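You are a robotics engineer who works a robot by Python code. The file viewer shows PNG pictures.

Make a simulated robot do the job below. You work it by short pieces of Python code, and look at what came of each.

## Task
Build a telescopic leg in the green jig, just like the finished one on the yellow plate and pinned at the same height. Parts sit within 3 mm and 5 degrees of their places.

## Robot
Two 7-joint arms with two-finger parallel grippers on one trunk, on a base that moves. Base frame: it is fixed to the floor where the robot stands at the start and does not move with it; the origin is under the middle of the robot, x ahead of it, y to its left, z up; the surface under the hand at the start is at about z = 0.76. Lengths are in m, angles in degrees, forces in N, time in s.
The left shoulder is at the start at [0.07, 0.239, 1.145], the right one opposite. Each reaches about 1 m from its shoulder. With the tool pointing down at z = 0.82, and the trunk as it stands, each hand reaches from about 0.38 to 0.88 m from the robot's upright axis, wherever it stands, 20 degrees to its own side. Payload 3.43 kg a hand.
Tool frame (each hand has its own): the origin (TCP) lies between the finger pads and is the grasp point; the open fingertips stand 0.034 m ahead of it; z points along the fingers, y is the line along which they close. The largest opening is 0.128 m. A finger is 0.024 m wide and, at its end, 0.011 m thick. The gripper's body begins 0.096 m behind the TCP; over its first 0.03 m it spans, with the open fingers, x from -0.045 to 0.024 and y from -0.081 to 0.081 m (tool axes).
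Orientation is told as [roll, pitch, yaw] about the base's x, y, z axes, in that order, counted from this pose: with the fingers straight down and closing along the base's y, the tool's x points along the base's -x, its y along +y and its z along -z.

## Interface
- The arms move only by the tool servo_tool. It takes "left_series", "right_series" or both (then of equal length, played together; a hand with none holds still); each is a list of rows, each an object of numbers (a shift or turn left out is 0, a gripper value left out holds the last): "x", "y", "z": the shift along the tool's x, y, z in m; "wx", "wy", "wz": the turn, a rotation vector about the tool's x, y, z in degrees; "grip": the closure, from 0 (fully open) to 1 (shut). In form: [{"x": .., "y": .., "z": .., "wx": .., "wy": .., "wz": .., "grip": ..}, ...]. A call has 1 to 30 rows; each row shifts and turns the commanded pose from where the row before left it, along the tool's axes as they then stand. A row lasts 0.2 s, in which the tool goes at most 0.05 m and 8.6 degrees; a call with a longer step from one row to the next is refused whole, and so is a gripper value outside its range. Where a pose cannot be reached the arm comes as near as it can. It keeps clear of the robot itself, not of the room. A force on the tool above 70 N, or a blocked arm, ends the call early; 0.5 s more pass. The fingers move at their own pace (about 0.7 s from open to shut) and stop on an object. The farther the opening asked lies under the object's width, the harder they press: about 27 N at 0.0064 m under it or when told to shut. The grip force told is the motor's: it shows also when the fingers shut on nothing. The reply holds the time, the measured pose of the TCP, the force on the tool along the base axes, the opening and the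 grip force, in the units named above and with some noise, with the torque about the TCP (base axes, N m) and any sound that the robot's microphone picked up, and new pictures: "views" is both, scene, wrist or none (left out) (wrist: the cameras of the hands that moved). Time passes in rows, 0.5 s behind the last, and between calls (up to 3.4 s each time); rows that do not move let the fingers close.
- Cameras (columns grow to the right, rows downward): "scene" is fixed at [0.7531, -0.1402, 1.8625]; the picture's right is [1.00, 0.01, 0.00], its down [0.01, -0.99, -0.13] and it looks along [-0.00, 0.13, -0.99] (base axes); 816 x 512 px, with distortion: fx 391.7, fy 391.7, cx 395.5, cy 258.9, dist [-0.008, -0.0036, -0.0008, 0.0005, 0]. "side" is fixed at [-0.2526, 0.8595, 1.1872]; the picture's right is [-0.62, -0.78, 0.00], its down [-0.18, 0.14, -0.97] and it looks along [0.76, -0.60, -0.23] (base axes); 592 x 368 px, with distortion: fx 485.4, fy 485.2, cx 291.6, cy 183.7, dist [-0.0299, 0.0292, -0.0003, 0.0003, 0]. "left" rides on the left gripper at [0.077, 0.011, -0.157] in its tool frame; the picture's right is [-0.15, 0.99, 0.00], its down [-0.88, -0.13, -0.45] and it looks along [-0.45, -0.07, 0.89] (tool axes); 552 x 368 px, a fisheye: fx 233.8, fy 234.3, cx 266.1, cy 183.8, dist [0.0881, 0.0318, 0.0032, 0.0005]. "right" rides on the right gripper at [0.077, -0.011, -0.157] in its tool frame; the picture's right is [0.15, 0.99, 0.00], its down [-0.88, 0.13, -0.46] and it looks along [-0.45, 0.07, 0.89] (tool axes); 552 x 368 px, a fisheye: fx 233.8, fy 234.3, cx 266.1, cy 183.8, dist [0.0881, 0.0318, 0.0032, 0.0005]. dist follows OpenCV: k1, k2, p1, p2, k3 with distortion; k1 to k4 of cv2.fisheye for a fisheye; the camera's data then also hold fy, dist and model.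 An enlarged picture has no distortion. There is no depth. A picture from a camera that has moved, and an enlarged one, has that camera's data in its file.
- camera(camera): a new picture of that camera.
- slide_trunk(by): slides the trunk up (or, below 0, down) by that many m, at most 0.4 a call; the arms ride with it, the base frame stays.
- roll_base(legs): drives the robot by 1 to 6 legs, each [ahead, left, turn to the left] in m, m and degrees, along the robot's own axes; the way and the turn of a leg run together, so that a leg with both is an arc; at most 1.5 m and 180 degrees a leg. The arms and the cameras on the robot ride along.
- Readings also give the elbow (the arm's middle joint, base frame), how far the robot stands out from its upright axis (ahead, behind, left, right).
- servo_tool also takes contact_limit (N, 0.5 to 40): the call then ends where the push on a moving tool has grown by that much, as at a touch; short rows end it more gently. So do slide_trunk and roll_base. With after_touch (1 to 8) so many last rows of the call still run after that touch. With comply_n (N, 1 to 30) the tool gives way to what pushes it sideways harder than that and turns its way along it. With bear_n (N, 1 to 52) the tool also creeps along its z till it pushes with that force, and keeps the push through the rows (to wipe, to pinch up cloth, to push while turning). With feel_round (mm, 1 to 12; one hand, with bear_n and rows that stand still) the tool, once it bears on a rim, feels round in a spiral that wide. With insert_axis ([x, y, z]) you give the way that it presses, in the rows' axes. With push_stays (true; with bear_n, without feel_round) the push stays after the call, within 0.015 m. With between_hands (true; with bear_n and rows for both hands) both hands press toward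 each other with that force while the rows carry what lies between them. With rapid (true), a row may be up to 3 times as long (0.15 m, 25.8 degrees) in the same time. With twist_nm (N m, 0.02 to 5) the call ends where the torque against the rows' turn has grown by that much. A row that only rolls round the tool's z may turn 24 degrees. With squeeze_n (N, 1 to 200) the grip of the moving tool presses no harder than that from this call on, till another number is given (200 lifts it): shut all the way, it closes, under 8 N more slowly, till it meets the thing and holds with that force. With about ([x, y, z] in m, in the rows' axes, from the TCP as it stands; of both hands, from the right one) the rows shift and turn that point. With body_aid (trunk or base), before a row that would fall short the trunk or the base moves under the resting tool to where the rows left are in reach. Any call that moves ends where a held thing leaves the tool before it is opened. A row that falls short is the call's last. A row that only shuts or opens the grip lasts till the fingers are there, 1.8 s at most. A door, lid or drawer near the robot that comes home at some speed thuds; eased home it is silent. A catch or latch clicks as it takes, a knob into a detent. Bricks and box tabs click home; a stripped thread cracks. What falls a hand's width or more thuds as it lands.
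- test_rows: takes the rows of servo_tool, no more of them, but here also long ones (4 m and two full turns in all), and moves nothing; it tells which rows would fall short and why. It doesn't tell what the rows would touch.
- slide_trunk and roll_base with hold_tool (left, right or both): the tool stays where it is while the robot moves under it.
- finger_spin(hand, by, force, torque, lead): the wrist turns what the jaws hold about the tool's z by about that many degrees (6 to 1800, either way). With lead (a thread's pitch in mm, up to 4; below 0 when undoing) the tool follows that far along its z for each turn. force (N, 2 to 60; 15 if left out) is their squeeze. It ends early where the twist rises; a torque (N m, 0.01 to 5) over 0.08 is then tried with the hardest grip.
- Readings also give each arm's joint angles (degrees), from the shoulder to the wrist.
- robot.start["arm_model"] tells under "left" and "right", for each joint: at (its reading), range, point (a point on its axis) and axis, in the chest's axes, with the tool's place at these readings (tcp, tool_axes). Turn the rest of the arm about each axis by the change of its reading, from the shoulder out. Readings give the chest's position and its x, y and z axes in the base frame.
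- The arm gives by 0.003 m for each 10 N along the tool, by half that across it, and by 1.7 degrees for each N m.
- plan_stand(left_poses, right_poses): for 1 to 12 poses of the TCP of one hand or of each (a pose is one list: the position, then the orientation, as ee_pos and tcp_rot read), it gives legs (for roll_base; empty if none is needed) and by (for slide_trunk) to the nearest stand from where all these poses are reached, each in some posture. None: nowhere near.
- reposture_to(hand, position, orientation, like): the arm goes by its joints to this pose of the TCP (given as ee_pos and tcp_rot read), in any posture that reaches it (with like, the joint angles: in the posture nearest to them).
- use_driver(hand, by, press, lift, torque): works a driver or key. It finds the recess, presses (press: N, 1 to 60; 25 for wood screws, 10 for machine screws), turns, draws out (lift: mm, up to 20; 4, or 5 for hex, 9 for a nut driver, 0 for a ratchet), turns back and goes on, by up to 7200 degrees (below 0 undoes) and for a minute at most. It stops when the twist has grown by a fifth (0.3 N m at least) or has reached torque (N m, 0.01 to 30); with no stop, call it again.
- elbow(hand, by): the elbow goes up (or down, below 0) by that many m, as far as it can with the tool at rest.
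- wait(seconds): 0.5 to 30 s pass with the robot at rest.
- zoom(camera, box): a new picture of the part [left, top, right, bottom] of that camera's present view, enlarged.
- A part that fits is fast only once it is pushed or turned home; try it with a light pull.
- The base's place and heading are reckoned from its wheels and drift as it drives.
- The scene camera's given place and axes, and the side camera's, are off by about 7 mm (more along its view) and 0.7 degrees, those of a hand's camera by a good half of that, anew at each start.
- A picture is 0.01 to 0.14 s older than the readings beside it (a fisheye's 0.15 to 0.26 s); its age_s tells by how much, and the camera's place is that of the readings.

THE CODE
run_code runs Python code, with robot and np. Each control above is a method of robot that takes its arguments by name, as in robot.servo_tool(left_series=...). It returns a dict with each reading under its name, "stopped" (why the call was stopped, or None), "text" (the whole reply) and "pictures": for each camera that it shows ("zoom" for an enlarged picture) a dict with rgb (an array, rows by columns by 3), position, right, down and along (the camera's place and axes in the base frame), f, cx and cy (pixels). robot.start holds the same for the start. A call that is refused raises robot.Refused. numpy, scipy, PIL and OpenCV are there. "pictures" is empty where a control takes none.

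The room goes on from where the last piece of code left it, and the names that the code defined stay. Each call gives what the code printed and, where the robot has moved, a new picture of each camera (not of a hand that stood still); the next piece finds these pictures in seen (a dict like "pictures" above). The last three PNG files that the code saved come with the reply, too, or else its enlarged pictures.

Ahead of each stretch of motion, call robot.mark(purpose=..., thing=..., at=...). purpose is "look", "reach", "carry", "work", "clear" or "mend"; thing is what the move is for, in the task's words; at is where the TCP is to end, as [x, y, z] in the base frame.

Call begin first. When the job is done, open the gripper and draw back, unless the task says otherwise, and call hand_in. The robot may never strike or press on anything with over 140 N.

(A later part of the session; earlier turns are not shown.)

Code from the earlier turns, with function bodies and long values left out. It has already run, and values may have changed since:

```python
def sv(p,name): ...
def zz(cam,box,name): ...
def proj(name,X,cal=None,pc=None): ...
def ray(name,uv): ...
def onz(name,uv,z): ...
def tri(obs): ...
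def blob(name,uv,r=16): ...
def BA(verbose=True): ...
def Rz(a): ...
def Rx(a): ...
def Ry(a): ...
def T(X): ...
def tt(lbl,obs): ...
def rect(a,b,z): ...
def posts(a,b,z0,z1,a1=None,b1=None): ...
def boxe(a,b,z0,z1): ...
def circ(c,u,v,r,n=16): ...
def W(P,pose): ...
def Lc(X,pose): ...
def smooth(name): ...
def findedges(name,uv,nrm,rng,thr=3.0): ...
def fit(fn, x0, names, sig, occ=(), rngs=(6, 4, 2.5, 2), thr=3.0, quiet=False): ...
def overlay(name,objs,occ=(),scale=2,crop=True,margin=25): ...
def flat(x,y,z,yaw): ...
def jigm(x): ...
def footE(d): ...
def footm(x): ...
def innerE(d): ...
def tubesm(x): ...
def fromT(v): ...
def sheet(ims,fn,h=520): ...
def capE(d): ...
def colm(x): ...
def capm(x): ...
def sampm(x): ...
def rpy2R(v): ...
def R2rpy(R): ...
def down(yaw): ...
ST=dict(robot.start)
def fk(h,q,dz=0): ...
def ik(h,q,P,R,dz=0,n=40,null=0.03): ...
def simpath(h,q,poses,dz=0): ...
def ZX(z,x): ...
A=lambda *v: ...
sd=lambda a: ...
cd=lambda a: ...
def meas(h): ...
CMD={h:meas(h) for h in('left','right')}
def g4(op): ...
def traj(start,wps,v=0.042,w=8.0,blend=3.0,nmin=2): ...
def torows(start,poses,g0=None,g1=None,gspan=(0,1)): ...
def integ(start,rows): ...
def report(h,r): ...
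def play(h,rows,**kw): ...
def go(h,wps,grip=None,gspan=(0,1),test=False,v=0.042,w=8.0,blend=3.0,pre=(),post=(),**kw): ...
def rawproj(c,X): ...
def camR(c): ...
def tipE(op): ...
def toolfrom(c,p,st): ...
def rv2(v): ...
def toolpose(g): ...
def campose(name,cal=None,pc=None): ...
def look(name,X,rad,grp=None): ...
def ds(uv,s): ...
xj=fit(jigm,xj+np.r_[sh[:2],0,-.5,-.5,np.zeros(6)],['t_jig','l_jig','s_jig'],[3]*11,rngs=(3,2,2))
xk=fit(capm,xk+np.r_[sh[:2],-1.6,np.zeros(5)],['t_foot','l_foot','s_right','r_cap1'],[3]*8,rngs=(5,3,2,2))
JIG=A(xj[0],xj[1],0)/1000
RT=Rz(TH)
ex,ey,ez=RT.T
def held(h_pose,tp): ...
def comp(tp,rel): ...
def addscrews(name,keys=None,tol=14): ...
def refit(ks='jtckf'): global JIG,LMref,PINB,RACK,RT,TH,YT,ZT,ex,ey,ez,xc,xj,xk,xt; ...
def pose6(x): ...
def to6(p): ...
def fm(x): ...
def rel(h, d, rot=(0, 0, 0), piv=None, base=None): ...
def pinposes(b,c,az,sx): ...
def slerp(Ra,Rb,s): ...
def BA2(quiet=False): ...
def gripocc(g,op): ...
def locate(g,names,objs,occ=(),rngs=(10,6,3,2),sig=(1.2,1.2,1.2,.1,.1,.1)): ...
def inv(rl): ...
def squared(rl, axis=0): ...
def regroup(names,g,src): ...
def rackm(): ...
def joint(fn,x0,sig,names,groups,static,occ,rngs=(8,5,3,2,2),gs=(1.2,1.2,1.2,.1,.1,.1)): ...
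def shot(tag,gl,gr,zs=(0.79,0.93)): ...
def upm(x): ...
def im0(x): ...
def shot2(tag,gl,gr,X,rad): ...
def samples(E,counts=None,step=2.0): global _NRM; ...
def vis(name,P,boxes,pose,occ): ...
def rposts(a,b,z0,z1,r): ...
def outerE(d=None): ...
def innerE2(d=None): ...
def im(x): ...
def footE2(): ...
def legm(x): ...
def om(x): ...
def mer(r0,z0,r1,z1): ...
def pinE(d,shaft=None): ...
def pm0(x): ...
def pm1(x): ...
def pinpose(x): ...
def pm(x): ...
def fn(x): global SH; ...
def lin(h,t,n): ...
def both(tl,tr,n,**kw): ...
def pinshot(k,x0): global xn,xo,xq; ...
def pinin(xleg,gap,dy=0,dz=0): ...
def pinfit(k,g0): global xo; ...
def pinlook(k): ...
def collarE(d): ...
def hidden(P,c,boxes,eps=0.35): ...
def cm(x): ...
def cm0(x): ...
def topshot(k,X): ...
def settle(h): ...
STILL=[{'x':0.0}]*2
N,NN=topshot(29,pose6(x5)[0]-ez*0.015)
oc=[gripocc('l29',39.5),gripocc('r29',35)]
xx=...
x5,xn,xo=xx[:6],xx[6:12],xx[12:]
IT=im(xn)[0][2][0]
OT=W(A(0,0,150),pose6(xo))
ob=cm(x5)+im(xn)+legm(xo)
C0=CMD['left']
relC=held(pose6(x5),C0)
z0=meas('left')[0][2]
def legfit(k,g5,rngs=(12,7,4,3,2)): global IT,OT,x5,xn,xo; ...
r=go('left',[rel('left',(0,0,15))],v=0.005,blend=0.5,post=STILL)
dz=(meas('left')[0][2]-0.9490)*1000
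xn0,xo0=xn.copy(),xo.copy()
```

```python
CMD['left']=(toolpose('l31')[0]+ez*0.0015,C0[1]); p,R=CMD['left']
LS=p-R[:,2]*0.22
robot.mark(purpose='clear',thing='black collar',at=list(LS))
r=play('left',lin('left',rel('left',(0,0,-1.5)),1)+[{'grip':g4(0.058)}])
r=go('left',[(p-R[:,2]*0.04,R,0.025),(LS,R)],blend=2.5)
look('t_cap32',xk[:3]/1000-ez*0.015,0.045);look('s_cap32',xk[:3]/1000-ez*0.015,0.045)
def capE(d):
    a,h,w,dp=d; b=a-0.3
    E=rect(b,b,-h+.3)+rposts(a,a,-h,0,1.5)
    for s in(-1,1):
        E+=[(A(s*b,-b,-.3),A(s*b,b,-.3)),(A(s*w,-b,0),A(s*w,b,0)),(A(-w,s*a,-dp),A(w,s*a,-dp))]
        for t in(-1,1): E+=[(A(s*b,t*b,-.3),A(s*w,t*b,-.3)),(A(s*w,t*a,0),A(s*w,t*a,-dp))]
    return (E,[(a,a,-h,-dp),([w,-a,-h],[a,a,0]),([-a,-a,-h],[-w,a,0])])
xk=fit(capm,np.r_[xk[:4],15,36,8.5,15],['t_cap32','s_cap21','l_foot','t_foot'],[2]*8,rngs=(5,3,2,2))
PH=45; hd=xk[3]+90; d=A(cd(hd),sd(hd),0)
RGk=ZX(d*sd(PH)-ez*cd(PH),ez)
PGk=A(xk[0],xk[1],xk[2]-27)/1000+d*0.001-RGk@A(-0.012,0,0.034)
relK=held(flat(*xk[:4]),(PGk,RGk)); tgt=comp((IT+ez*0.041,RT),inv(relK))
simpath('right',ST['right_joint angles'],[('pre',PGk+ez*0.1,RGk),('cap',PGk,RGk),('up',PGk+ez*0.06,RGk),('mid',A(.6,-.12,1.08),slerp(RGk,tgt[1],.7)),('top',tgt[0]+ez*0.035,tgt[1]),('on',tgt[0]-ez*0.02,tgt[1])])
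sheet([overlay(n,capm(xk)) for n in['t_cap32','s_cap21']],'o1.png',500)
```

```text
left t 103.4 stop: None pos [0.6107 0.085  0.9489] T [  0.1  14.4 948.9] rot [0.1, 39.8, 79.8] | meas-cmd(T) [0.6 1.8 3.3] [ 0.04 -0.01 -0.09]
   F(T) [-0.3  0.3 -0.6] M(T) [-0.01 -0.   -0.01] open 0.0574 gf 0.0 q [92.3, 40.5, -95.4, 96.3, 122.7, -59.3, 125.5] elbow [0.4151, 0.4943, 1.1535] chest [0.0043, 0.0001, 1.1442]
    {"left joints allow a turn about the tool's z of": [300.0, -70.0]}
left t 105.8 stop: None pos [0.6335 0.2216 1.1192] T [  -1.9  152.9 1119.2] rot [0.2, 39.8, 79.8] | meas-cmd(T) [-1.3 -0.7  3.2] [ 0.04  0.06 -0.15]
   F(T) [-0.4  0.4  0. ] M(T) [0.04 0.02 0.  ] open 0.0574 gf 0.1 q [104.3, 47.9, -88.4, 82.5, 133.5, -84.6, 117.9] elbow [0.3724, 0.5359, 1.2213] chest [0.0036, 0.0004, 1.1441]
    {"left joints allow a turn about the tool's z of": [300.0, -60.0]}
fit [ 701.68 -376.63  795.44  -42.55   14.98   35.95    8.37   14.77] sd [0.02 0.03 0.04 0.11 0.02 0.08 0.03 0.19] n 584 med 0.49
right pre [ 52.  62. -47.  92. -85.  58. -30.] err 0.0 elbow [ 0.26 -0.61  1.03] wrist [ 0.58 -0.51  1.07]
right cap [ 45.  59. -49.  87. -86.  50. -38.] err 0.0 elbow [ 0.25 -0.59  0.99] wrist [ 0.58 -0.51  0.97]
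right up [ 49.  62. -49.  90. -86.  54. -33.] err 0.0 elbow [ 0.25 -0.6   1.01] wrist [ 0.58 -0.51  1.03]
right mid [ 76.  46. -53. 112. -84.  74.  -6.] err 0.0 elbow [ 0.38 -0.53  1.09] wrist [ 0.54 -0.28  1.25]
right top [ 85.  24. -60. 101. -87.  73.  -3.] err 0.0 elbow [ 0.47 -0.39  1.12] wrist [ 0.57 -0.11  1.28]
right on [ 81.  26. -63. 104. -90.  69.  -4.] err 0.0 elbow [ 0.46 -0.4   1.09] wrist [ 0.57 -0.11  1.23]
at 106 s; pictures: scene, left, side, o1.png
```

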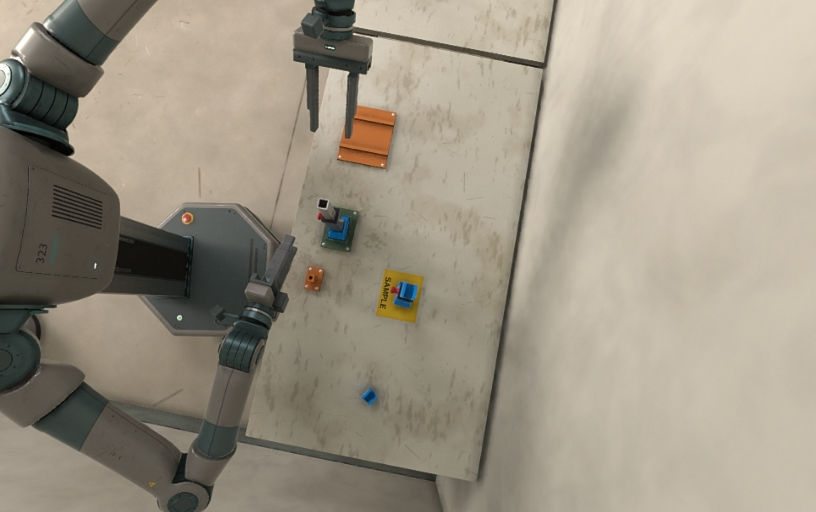

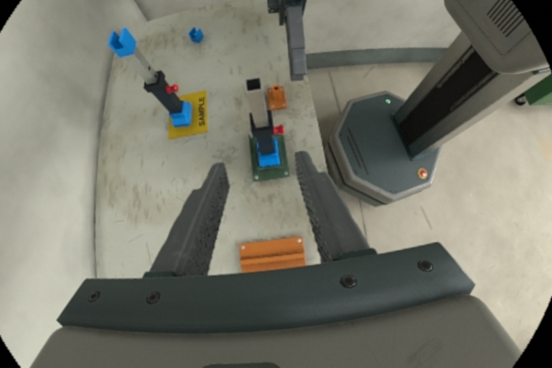

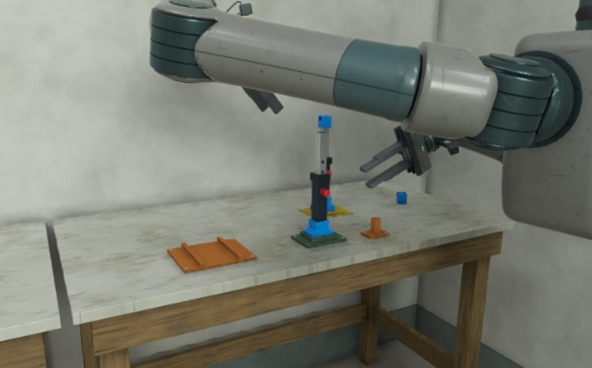

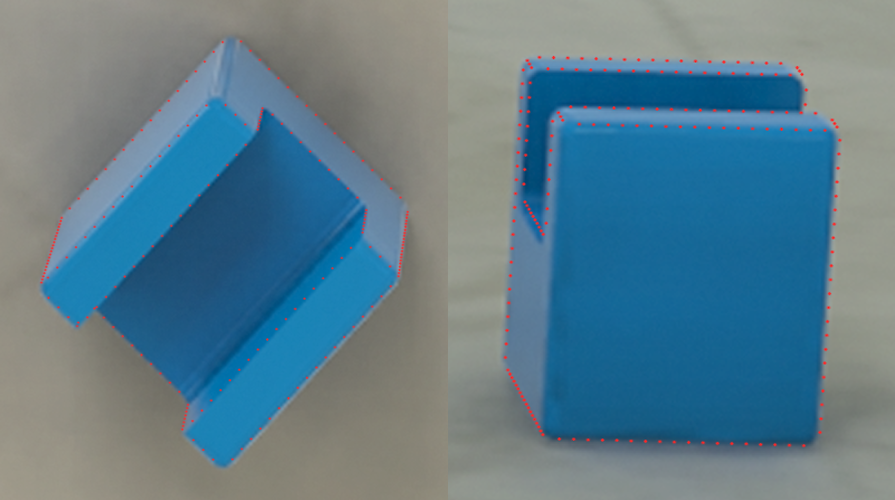

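```python
def wallgap(e): return ((e[1]-(-0.6967-0.214*(e[0]-0.1067)))/np.hypot(1,0.214))-0.087
def simrows(h,poses):
    q=np.array(ST[h+'_joint angles']); out=[]
    for P,R in poses:
        q,e,pt=ik(h,q,P,R,n=10); S=pt[1];Wc=pt[5]; L1=np.linalg.norm(pt[3]-S);L2=np.linalg.norm(pt[3]-Wc);D=np.linalg.norm(Wc-S);u=(Wc-S)/D;al=(D*D+L1*L1-L2*L2)/(2*D)
        n=-A(0.214,1,0);n=n-u*(n@u);n/=np.linalg.norm(n); out.append((wallgap(pt[3]),wallgap(S+u*al+n*np.sqrt(L1*L1-al*al)),e))
    return np.min(out,0)[:2].round(3),np.max(out,0)[2].round(4),q.round()
for PH,off in[(45,90),(30,90),(20,90),(25,0)]:
    hd=xk[3]+off; d=A(cd(hd),sd(hd),0); RGk=ZX(d*sd(PH)-ez*cd(PH),ez); PGk=A(xk[0],xk[1],xk[2]-27)/1000-RGk@A(-0.012,0,0.034)
    p,R=CMD['right']
    print(PH,off,simrows('right',traj(CMD['right'],[(A(.6,-.17,.93),slerp(R,RGk,.7)),(PGk+ez*0.09,RGk),(PGk,RGk)])))
```

```text
45 90 (array([0.039, 0.017]), np.float64(0.0), array([ 39.,  57., -40.,  87., -90.,  55., -37.]))
30 90 (array([0.071, 0.045]), np.float64(0.0), array([  50.,   53.,  -47.,   85., -100.,   69.,  -27.]))
20 90 (array([0.095, 0.07 ]), np.float64(0.0), array([  57.,   50.,  -54.,   82., -104.,   78.,  -23.]))
25 0 (array([0.122, 0.105]), np.float64(0.4449), array([ 113.,   29., -147.,   92.,  -93.,   44., -172.]))
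at 106 s; pictures: none, as the robot has not moved
```

```python
PH=30; hd=xk[3]+90; d=A(cd(hd),sd(hd),0); RGk=ZX(d*sd(PH)-ez*cd(PH),ez)
PGk=A(xk[0],xk[1],xk[2]-28)/1000-d*0.003-RGk@A(-0.012,0,0.034)
CMD['right']=(toolpose('r31')[0],CMD['right'][1]); p,R=CMD['right']
wp=[(A(.6,-.17,.93),slerp(R,RGk,.7)),(PGk+ez*0.09,RGk),(PGk+ez*0.045,RGk,0.025)]
go('right',wp,test=True)
robot.mark(purpose='reach',thing='blue cap',at=list(PGk))
r=go('right',wp,grip=g4(0.048),post=STILL[:1])
look('r_cap33',xk[:3]/1000-ez*0.015,0.04,'r33');look('s_cap33',xk[:3]/1000-ez*0.015,0.045)
sheet([overlay(n,capm(xk),crop=False) for n in['r_cap33','s_cap33']],'o1.png',550)
```

```text
21 rows: every row is in reach
right t 110.6 stop: None pos [ 0.6979 -0.3808  0.8482] T [ 169.1 -428.3  848.2] rot [0.0, 29.7, -132.2] | meas-cmd(T) [2.1 3.3 0.3] [-0.25  0.16  0.35]
   F(T) [-0.  -0.5 -0.6] M(T) [ 0.02 -0.01 -0.04] open 0.0487 gf 0.1 q [50.8, 52.9, -41.5, 88.6, -101.2, 76.5, -24.8] elbow [0.2983, -0.5697, 0.9895] chest [0.0059, -0.0014, 1.1437]
    {"right joints allow a turn about the tool's z of": [200.0, -140.0]}
at 111 s; pictures: scene, right, side, o1.png
```

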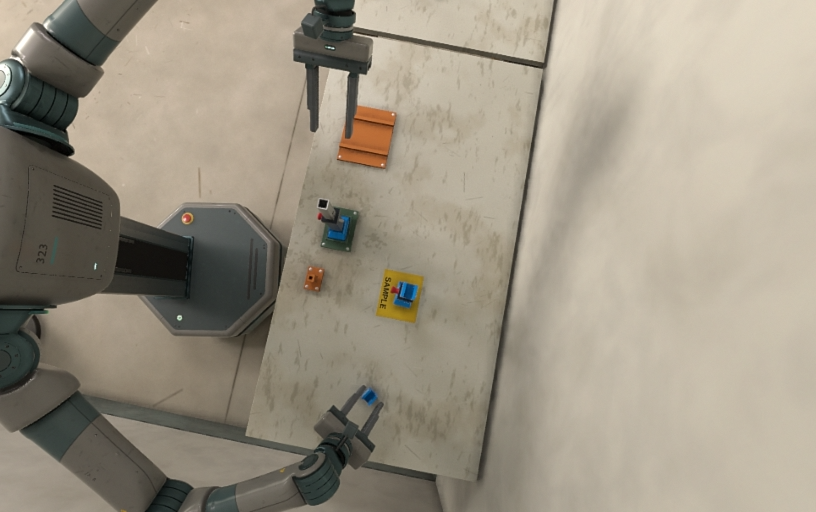

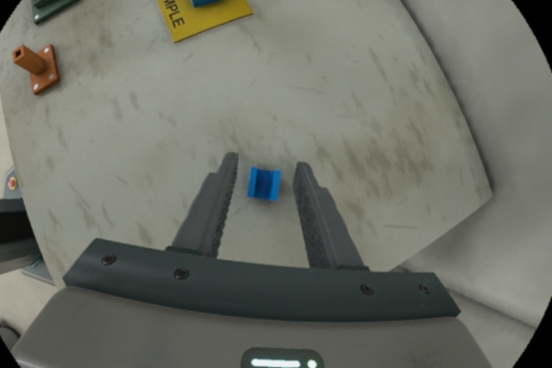

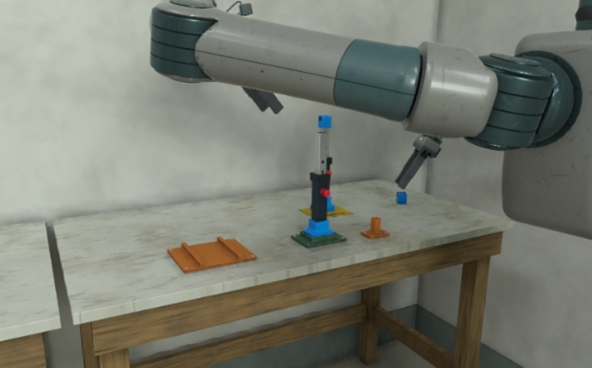

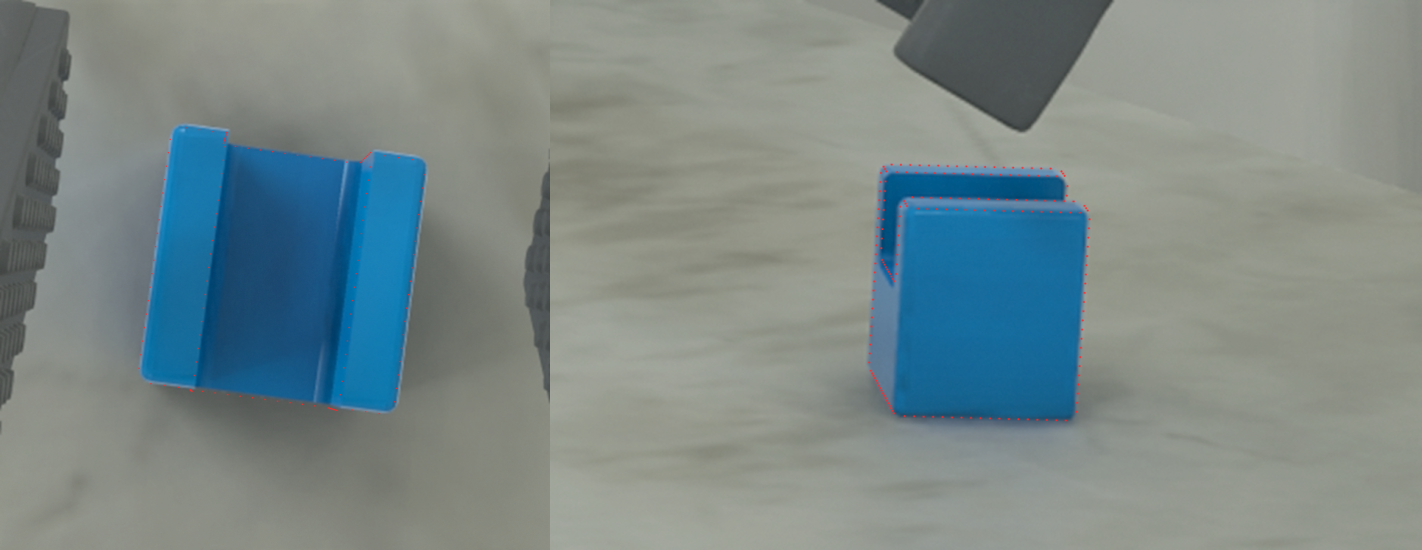

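```python
locate('r33',['r_cap33'],capm(xk),rngs=(5,3,2))
CMD['right']=toolpose('r33')
r=go('right',[(PGk+ez*0.03,RGk),(PGk,RGk,0.012)],v=0.016,blend=2,post=STILL[:1])
look('r_cap34',xk[:3]/1000-ez*0.015,0.04,'r34');look('s_cap34',xk[:3]/1000-ez*0.015,0.045)
locate('r34',['r_cap34'],capm(xk),rngs=(12,8,5,3,2)); print(Lc(xk[:3]/1000,toolpose('r34')))
sheet([overlay(n,capm(xk),crop=False) for n in['r_cap34','s_cap34']],'o1.png',550)
```

```text
fit [-0.44 -0.11  1.01  0.02  0.04 -0.  ] sd [0.1  0.1  0.26 0.09 0.1  0.07] n 103 med 0.36
r33 T [ 168.4 -428.1  848.5] true-cmd [1.4 3.5 0.6]
right t 112.2 stop: None pos [ 0.6964 -0.3833  0.802 ] T [ 168.1 -431.   802. ] rot [-0.1, 30.2, -132.7] | meas-cmd(T) [ 1.1  0.6 -0.9] [ 0.22 -0.03 -0.1 ]
   F(T) [-1.3 -0.1 -0.8] M(T) [-0.03  0.01  0.04] open 0.0487 gf 0.0 q [46.6, 52.5, -41.8, 86.8, -102.2, 71.5, -27.2] elbow [0.289, -0.5664, 0.9736] chest [0.0059, -0.0014, 1.1437]
    {"right joints allow a turn about the tool's z of": [230.0, -140.0]}
fit [-1.14 -0.72 -0.73 -0.11  0.06 -0.02] sd [0.03 0.03 0.2  0.08 0.08 0.06] n 142 med 0.35
r34 T [ 166.7 -432.9  801.2] true-cmd [-0.3 -1.3 -1.7]
[ 6.4903 -0.4433 10.4027]
at 112 s; pictures: scene, right, side, o1.png
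```

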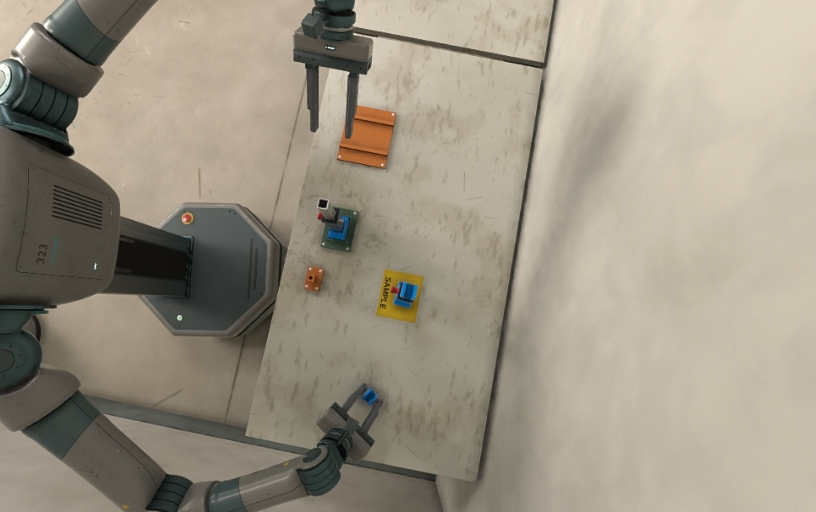

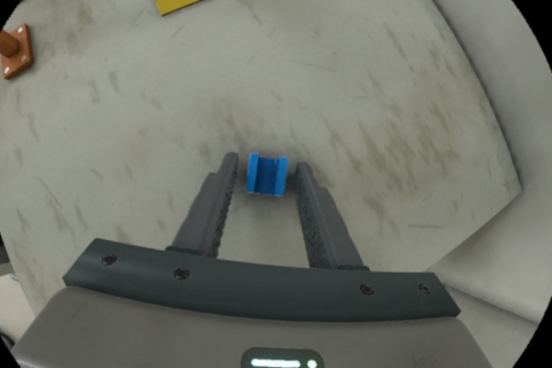

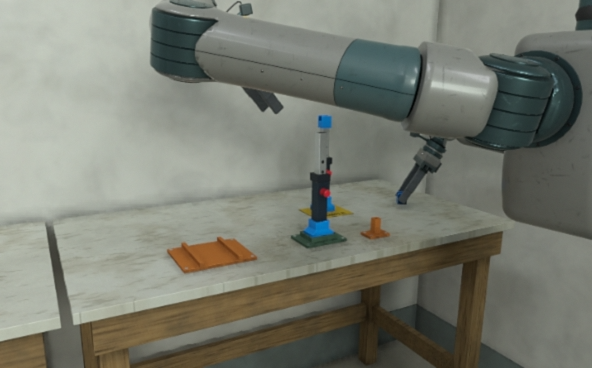

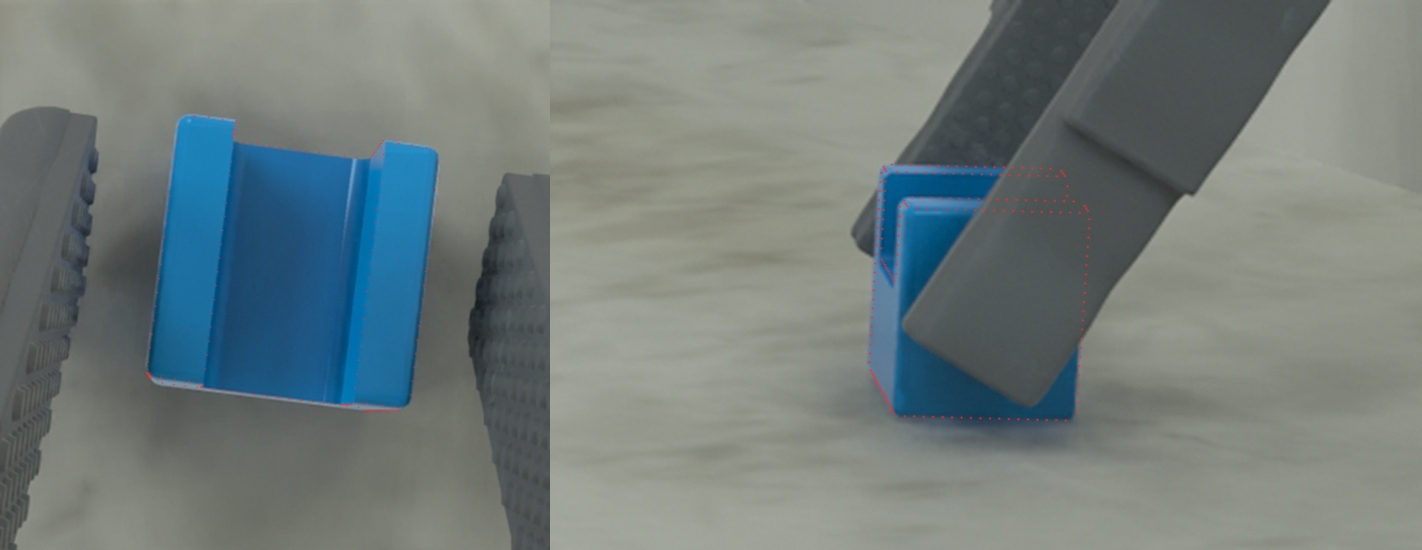

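```python
r=play('right',[{'grip':1.0}])
assert 0.027<r['right_opening']<0.032
relK=held(flat(*xk[:4]),toolpose('r34')); relK=squared((relK[0]*A(1,0,1),relK[1]))
look('s_leg35',[JIG+ez*0.88,JIG+ez*1.03],0.02);look('t_leg35',[JIG+ez*0.8,JIG+ez*1.03],0.05);look('l_leg35',[JIG+ez*0.78,JIG+ez*1.03],0.05,'l35');look('l_top35',IT,0.03,'l35')
xx=joint(lambda x:cm(x[:6])+im(x[6:12])+legm(x[12:])+pinin(x[12:],0.1,-.1,-.3),np.r_[x5,xn,xo],[2,2,2,.5,.5,1]+[.3,.3,2,1,1,1]+[.5,.5,2,.3,.3,.5],['s_leg35','t_leg35','l_leg35','l_top35'],['l35'],jigm(xj),[gripocc('l35',58)],rngs=(12,7,4,3,2))
x5,xn,xo=xx[:6],xx[6:12],xx[12:]; IT=im(xn)[0][2][0];print(T(IT))
tgt=comp((IT+ez*0.043,RT),inv(relK)); print(R2rpy(tgt[1]))
CMD['right']=toolpose('r34'); p,R=CMD['right']
wp=[(p+ez*0.06,R,0.03),(A(.61,-.12,1.07),slerp(R,tgt[1],.8)),(tgt[0]+ez*0.03,tgt[1]),tgt+(0.014,)]
go('right',wp,test=True,blend=2.5)
robot.mark(purpose='carry',thing='blue cap',at=list(tgt[0]-ez*0.022))
r=go('right',wp,blend=2.5,post=STILL)
def km(x): return [capE(xk[4:])+((pose6(x)[0]+pose6(x)[1][:,2]*xk[5]/1000,pose6(x)[1]),)]  # x: pose of the cap's bottom
def capfit(k,g6,rngs=(14,9,6,4,3,2)):
    global x7,x5,xn,xo,IT
    gl,gr='l%d'%k,'r%d'%k
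    N=shot2('k%d'%k,gl,gr,IT+ez*0.01,0.045); look('s_leg%d'%k,[JIG+ez*0.8,JIG+ez*1.0],0.03);look('t_leg%d'%k,[JIG+ez*0.8,JIG+ez*1.0],0.05);look('l_leg%d'%k,[JIG+ez*0.78,JIG+ez*1.0],0.05,gl);look('r_leg%d'%k,JIG+ez*0.79,0.08,gr)
    oc=[gripocc(gl,58),gripocc(gr,ST['right_opening']*1000+1.5)]
    xx=joint(lambda x:km(x[18:])+cm(x[:6])+im(x[6:12])+legm(x[12:18])+pinin(x[12:18],0.1,-.1,-.3),np.r_[x5,xn,xo,g6],[1,1,1,.5,.5,1]+[.3,.3,1,.5,.5,1]+[.5,.5,1,.3,.3,.5]+[2,2,2,.7,.7,1],N+[c+'_leg%d'%k for c in 'lrst'],[gl,gr],jigm(xj),oc,rngs=rngs)
    x5,xn,xo,x7=xx[:6],xx[6:12],xx[12:18],xx[18:]; IT=im(xn)[0][2][0]; print('inner top',T(IT),xn[3:],'cap bottom',x7)
    ob=km(x7)+im(xn)+cm(x5)+legm(xo)
    sheet([overlay(n,ob,oc,crop=False) for n in N[:2]],'o1.png',700);sheet([overlay(n,ob,oc) for n in N[2:]],'o2.png',700)
look('r_tmp',IT,0.04,'r36'); pp=comp(toolpose('r36'),relK); g6=to6((pp[0]-pp[1][:,2]*xk[5]/1000,pp[1]));print(g6)
capfit(36,g6)
```

```text
right t 112.9 stop: None pos [ 0.6963 -0.383   0.802 ] T [ 167.9 -430.8  802. ] rot [-0.2, 30.2, -132.7] | meas-cmd(T) [ 1.   0.9 -0.9] [ 0.26  0.04 -0.05]
   F(T) [-0.3  0.2  1.1] M(T) [-0.02  0.02 -0.01] open 0.0294 gf 27.1 q [46.6, 52.5, -41.8, 86.7, -102.1, 71.6, -27.2] elbow [0.289, -0.5664, 0.9736] chest [0.0058, -0.0014, 1.1437]
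    {'left_mean force': [-0.33, 0.11, 0.03], 'right_mean force': [-0.09, 0.27, 0.24], "right joints allow a turn about the tool's z of": [230.0, -140.0]}
fit [ -0.49  -0.08 933.64   0.63   0.5   -0.28  -0.9   -0.18 853.72   0.01   0.03  -0.45  -0.51   0.24 779.48   0.16   0.06  -0.14   0.37  -0.87  -1.15   0.13
   0.1   -0.03] sd [0.04 0.04 0.07 0.21 0.18 0.16 0.07 0.13 0.06 0.05 0.03 0.14 0.04 0.05 0.08 0.04 0.03 0.08 0.17 0.25 0.22 0.03 0.01 0.06] n 2531 med 0.41
l35 T [  -1.4  152.  1118.7] true-cmd [-0.9 -1.6  2.6]
[  -0.7867   -0.202  1033.7248]
[  -0.0322   30.0375 -100.3039]
20 rows: every row is in reach
right t 117.7 stop: None pos [0.6068 0.0617 1.0845] T [   0.4   -9.2 1084.5] rot [0.1, 30.5, -100.4] | meas-cmd(T) [1.2 1.8 2. ] [ 0.46 -0.11 -0.16]
   F(T) [ 0.  -0.7 -0.2] M(T) [-0.01 -0.    0.01] open 0.0294 gf 27.3 q [81.3, 14.5, -53.0, 97.0, -94.9, 94.7, -1.5] elbow [0.4901, -0.3215, 1.0989] chest [0.0059, 0.0015, 1.1452]
    {'left_mean force': [0.07, -0.06, -0.08], 'right_mean force': [-0.27, -0.17, -0.1], "right joints allow a turn about the tool's z of": [180.0, -170.0]}
[  -0.0069    1.8395 1042.6031    0.4107   -0.1533   -0.1248]
fit [  -0.56    0.47  933.87    1.03    0.47   -0.33   -0.9     0.23  853.65   -0.09    0.04   -0.39   -0.51    0.11  779.4    -0.13    0.03    0.03    0.34
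    0.57 1043.26   -0.45   -0.02   -0.01   -0.17   -1.36   -1.57    0.02    0.21   -0.07    0.43   -0.71    1.29   -0.16    0.1    -0.07] sd [0.05 0.05 0.1  0.3  0.23 0.16 0.1  0.19 0.04 0.07 0.04 0.17 0.04 0.05 0.06 0.05 0.03 0.08 0.04 0.06 0.04 0.07 0.06 0.07 0.14 0.19 0.17 0.02 0.01 0.05 0.04
 0.06 0.16 0.01 0.01 0.06] n 3141 med 0.4
l36 T [  -1.9  154.6 1117.9] true-cmd [-1.3  1.   1.9]
r36 T [   0.4   -9.9 1085.5] true-cmd [1.2 1.1 3. ]
inner top [  -0.7795    0.5154 1033.6478] [-0.0897  0.0368 -0.3886] cap bottom [   0.3355    0.5655 1043.2639   -0.45     -0.0209   -0.0124]
at 118 s; pictures: scene, right, side, o1.png, o2.png
```

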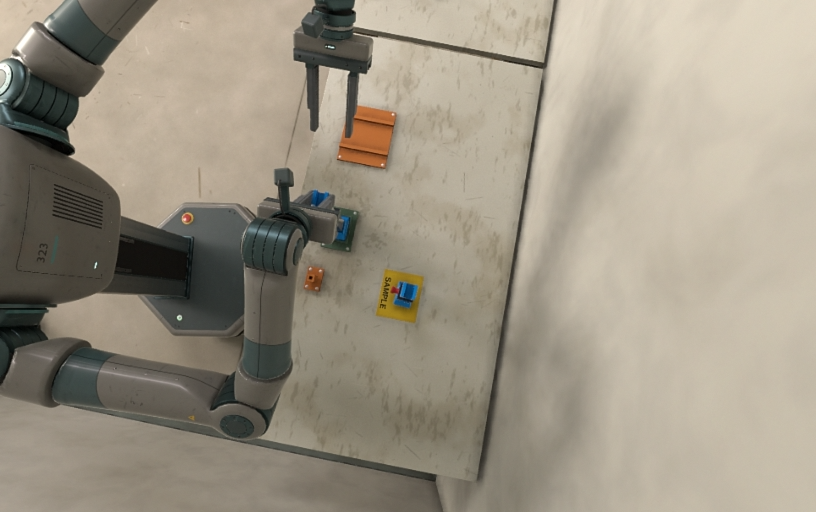

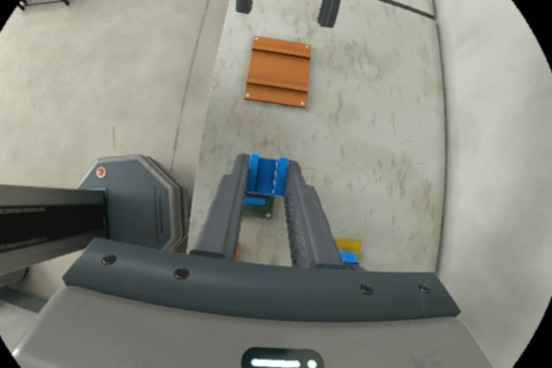

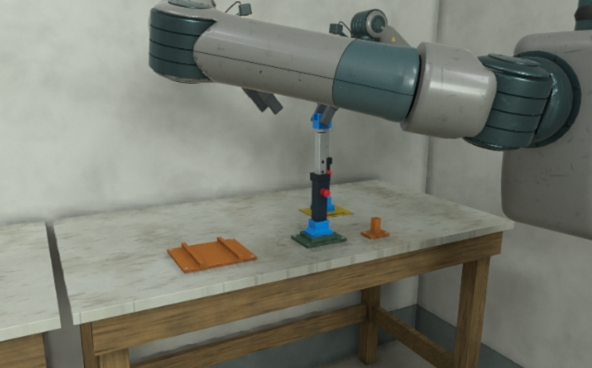

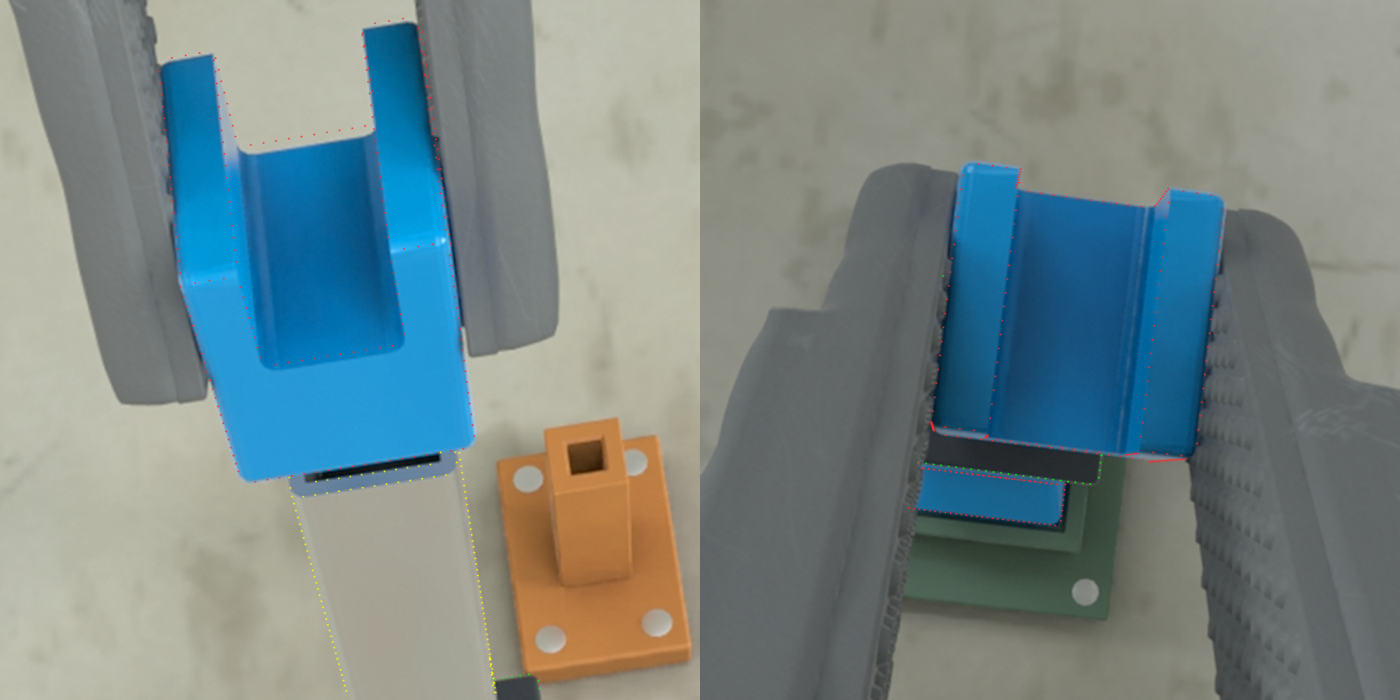

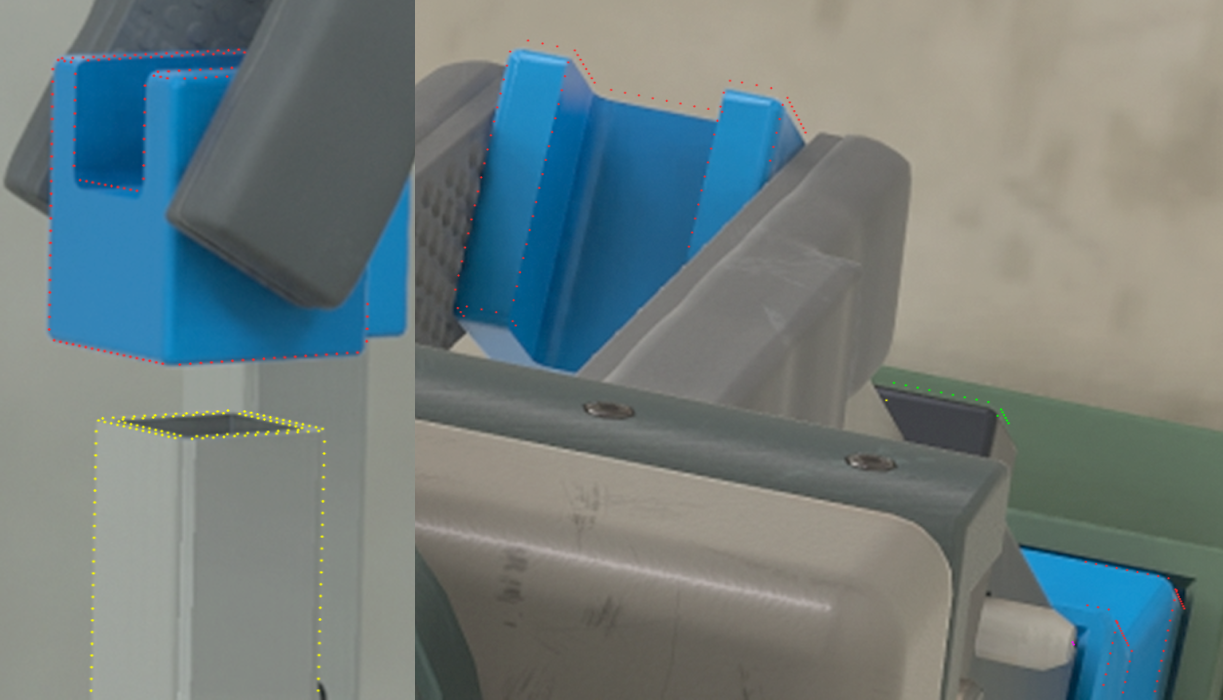

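```python
CMD['right']=toolpose('r36')
r=go('right',[rel('right',(-1.1,0,-7.5))],v=0.004,blend=0.5,post=STILL[:1],contact_limit=4)
xk[7]=15.3
capfit(37,x7+A(-1.1,0,-7.5,0.4,0,0))
```

```text
right t 118.7 stop: None pos [0.6045 0.0606 1.0781] T [  -1.6  -10.7 1078.1] rot [0.0, 30.5, -100.4] | meas-cmd(T) [-0.9 -0.8  0.1] [0.23 0.05 0.08]
   F(T) [ 1.  -0.5 -0.2] M(T) [0.02 0.02 0.03] open 0.0294 gf 27.1 q [80.1, 14.6, -52.6, 98.1, -95.7, 94.9, -1.2] elbow [0.4904, -0.322, 1.0894] chest [0.0059, 0.0014, 1.1456]
    {"right joints allow a turn about the tool's z of": [180.0, -170.0]}
fit [  -0.37   -0.16  933.84    0.97    0.71    0.02   -1.02    0.25  853.76   -0.14   -0.07   -0.03   -0.52    0.06  779.38   -0.16   -0.02    0.05   -2.34
   -1.81 1035.6    -0.36   -0.32    0.09   -0.95   -1.84   -2.73    0.03    0.08   -0.03   -0.35   -1.39    0.22    0.     -0.14    0.1 ] sd [0.04 0.04 0.09 0.26 0.17 0.12 0.1  0.18 0.05 0.07 0.05 0.17 0.04 0.04 0.06 0.05 0.03 0.08 0.05 0.05 0.04 0.07 0.07 0.07 0.14 0.18 0.16 0.02 0.01 0.05 0.04
 0.05 0.15 0.01 0.01 0.06] n 3341 med 0.41
l37 T [  -2.5  153.8 1116.9] true-cmd [-2.   0.2  0.9]
r37 T [  -2.4  -12.4 1077.9] true-cmd [-1.7 -2.5 -0.1]
inner top [  -1.23      0.6831 1033.7554] [-0.1392 -0.0658 -0.0262] cap bottom [  -2.341    -1.8091 1035.6016   -0.3604   -0.3153    0.093 ]
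at 119 s; pictures: scene, right, side, o1.png, o2.png
```

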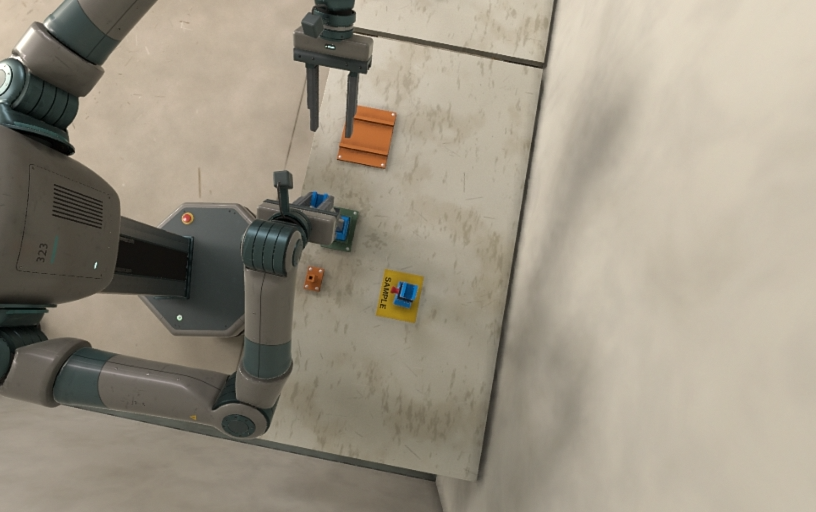

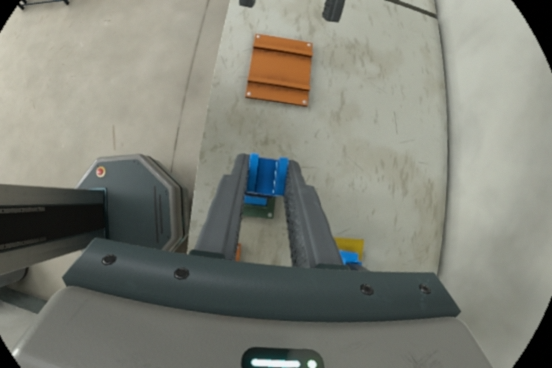

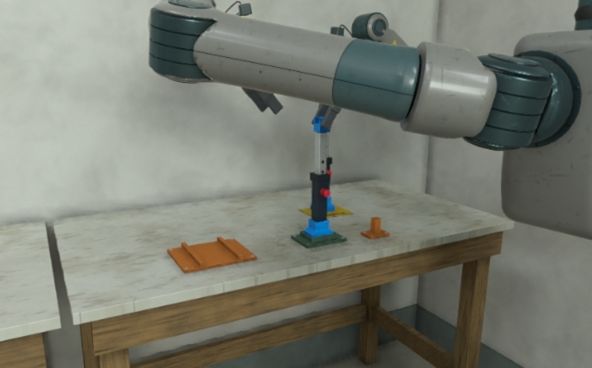

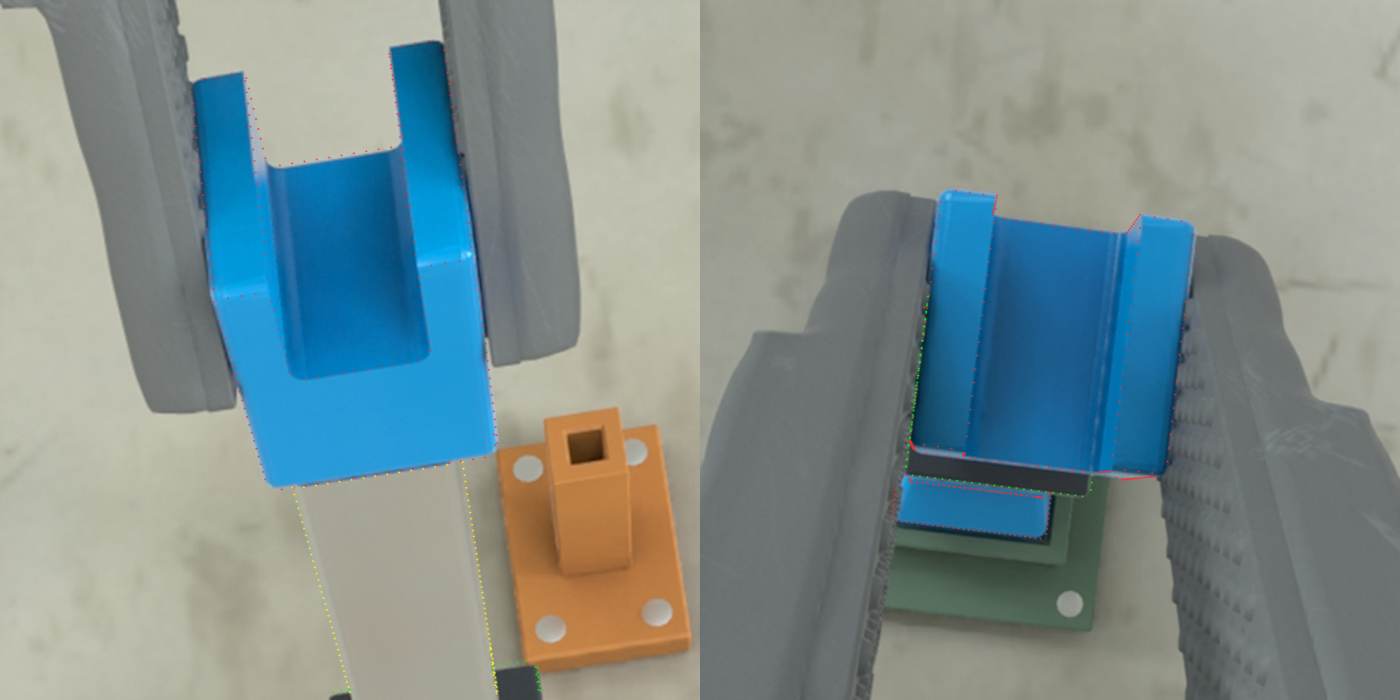

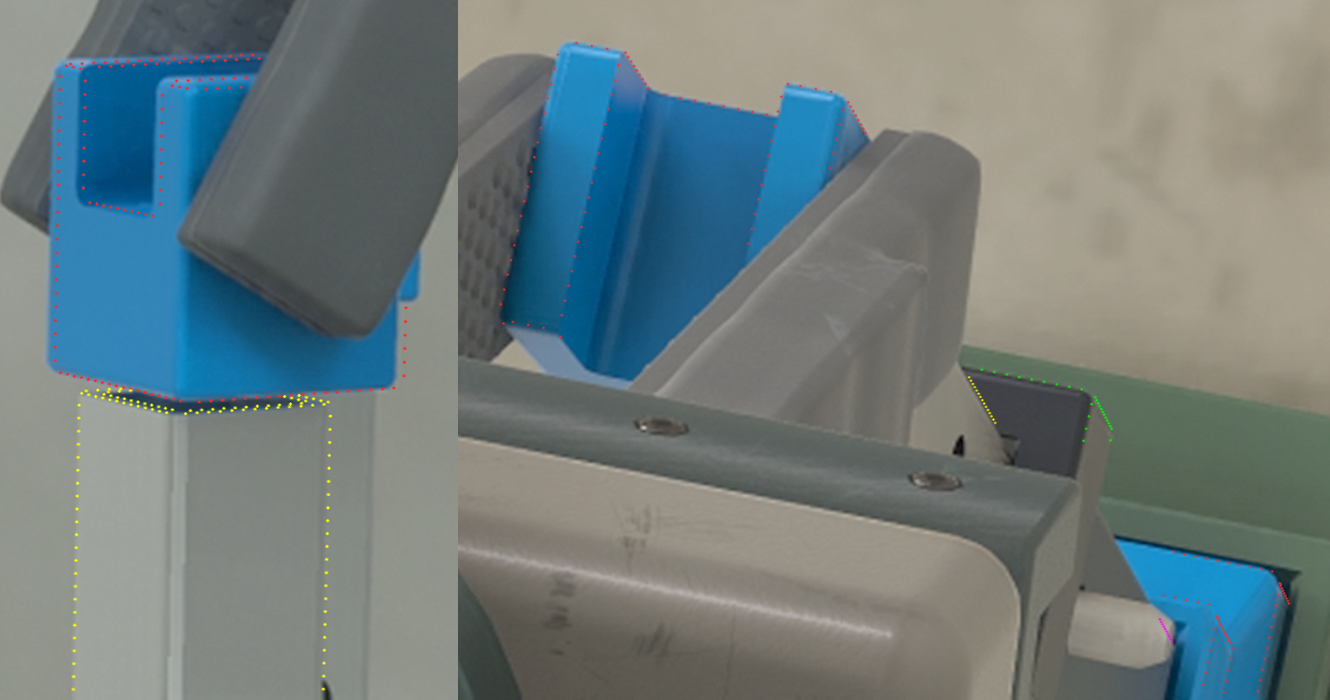

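```python
def caprel(k,g6,rngs=(14,9,6,4,3,2),take=True):
    global x7,xn,IT
    gl,gr='l%d'%k,'r%d'%k
    if take:
        shot2('k%d'%k,gl,gr,IT+ez*0.01,0.045);look('l_leg%d'%k,[JIG+ez*0.78,JIG+ez*1.0],0.05,gl);look('s_leg%d'%k,[JIG+ez*0.8,JIG+ez*1.0],0.03)
    oc=[gripocc(gl,58),gripocc(gr,ST['right_opening']*1000+1.5)]
    N=['l_k%d'%k,'s_k%d'%k]
    xx=joint(lambda x:km(x[6:])+im(x[:6]),np.r_[xn,g6],[.3,.3,1,.5,.5,1]+[2,2,2,.5,.5,1],N+['l_leg%d'%k,'s_leg%d'%k],[gl],cm(x5)+legm(xo)+jigm(xj),oc,rngs=rngs)
    xn,x7=xx[:6],xx[6:]; IT=im(xn)[0][2][0]; print('inner top',T(IT),xn[3:],'cap bottom',x7,'offset',x7[:3]-T(IT))
    sheet([overlay(n,km(x7)+im(xn),oc) for n in N],'o1.png',700)
    return x7[:3]-T(IT)
o=caprel(37,x7+A(0,.8,0,0,0,0),take=False)
r=go('right',[rel('right',(-o[0],-o[1],-0.3))],v=0.001,blend=0.3,post=STILL[:1],contact_limit=4)
o=caprel(38,x7-np.r_[o[:2],0.3,0,0,0])
```

```text
fit [  -0.77    0.21  853.5    -0.06    0.09   -0.21   -1.6    -1.33 1035.66   -0.25   -0.17    0.05    0.15   -1.72   -3.01   -0.01    0.25   -0.07] sd [0.11 0.2  0.05 0.08 0.05 0.18 0.09 0.08 0.05 0.12 0.11 0.1  0.16 0.18 0.16 0.03 0.02 0.05] n 1800 med 0.36
l37 T [  -1.5  154.1 1116.7] true-cmd [-0.9  0.5  0.7]
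inner top [  -0.4875    0.4001 1033.504 ] [-0.0604  0.0887 -0.2148] cap bottom [  -1.6009   -1.3275 1035.6612   -0.2462   -0.1685    0.0459] offset [-1.1134 -1.7276  2.1572]
right t 119.7 stop: None pos [0.6057 0.0628 1.0768] T [  -0.9   -8.3 1076.8] rot [0.1, 30.5, -100.4] | meas-cmd(T) [-1.3 -0.1 -0.9] [ 0.23 -0.03  0.03]
   F(T) [-0.3 -0.2 -0.5] M(T) [0.03 0.03 0.  ] open 0.0294 gf 26.5 q [80.1, 14.4, -52.7, 97.6, -95.8, 94.9, -1.5] elbow [0.4914, -0.3211, 1.0903] chest [0.0059, 0.0014, 1.1456]
    {"right joints allow a turn about the tool's z of": [180.0, -170.0]}
fit [  -0.73    0.15  853.55   -0.11    0.05   -0.4    -0.83    0.93 1035.53    0.24    0.35   -0.1     0.25   -1.41   -2.6    -0.01    0.25   -0.08] sd [0.11 0.2  0.05 0.08 0.05 0.18 0.08 0.08 0.05 0.12 0.08 0.1  0.17 0.2  0.2  0.03 0.02 0.05] n 1771 med 0.36
l38 T [  -1.5  154.5 1116.9] true-cmd [-0.9  0.9  0.9]
inner top [  -0.5733    0.4825 1033.5468] [-0.1058  0.0492 -0.4022] cap bottom [  -0.8322    0.9331 1035.526     0.2397    0.3539   -0.1011] offset [-0.259   0.4506  1.9792]
at 120 s; pictures: scene, side, o1.png
```

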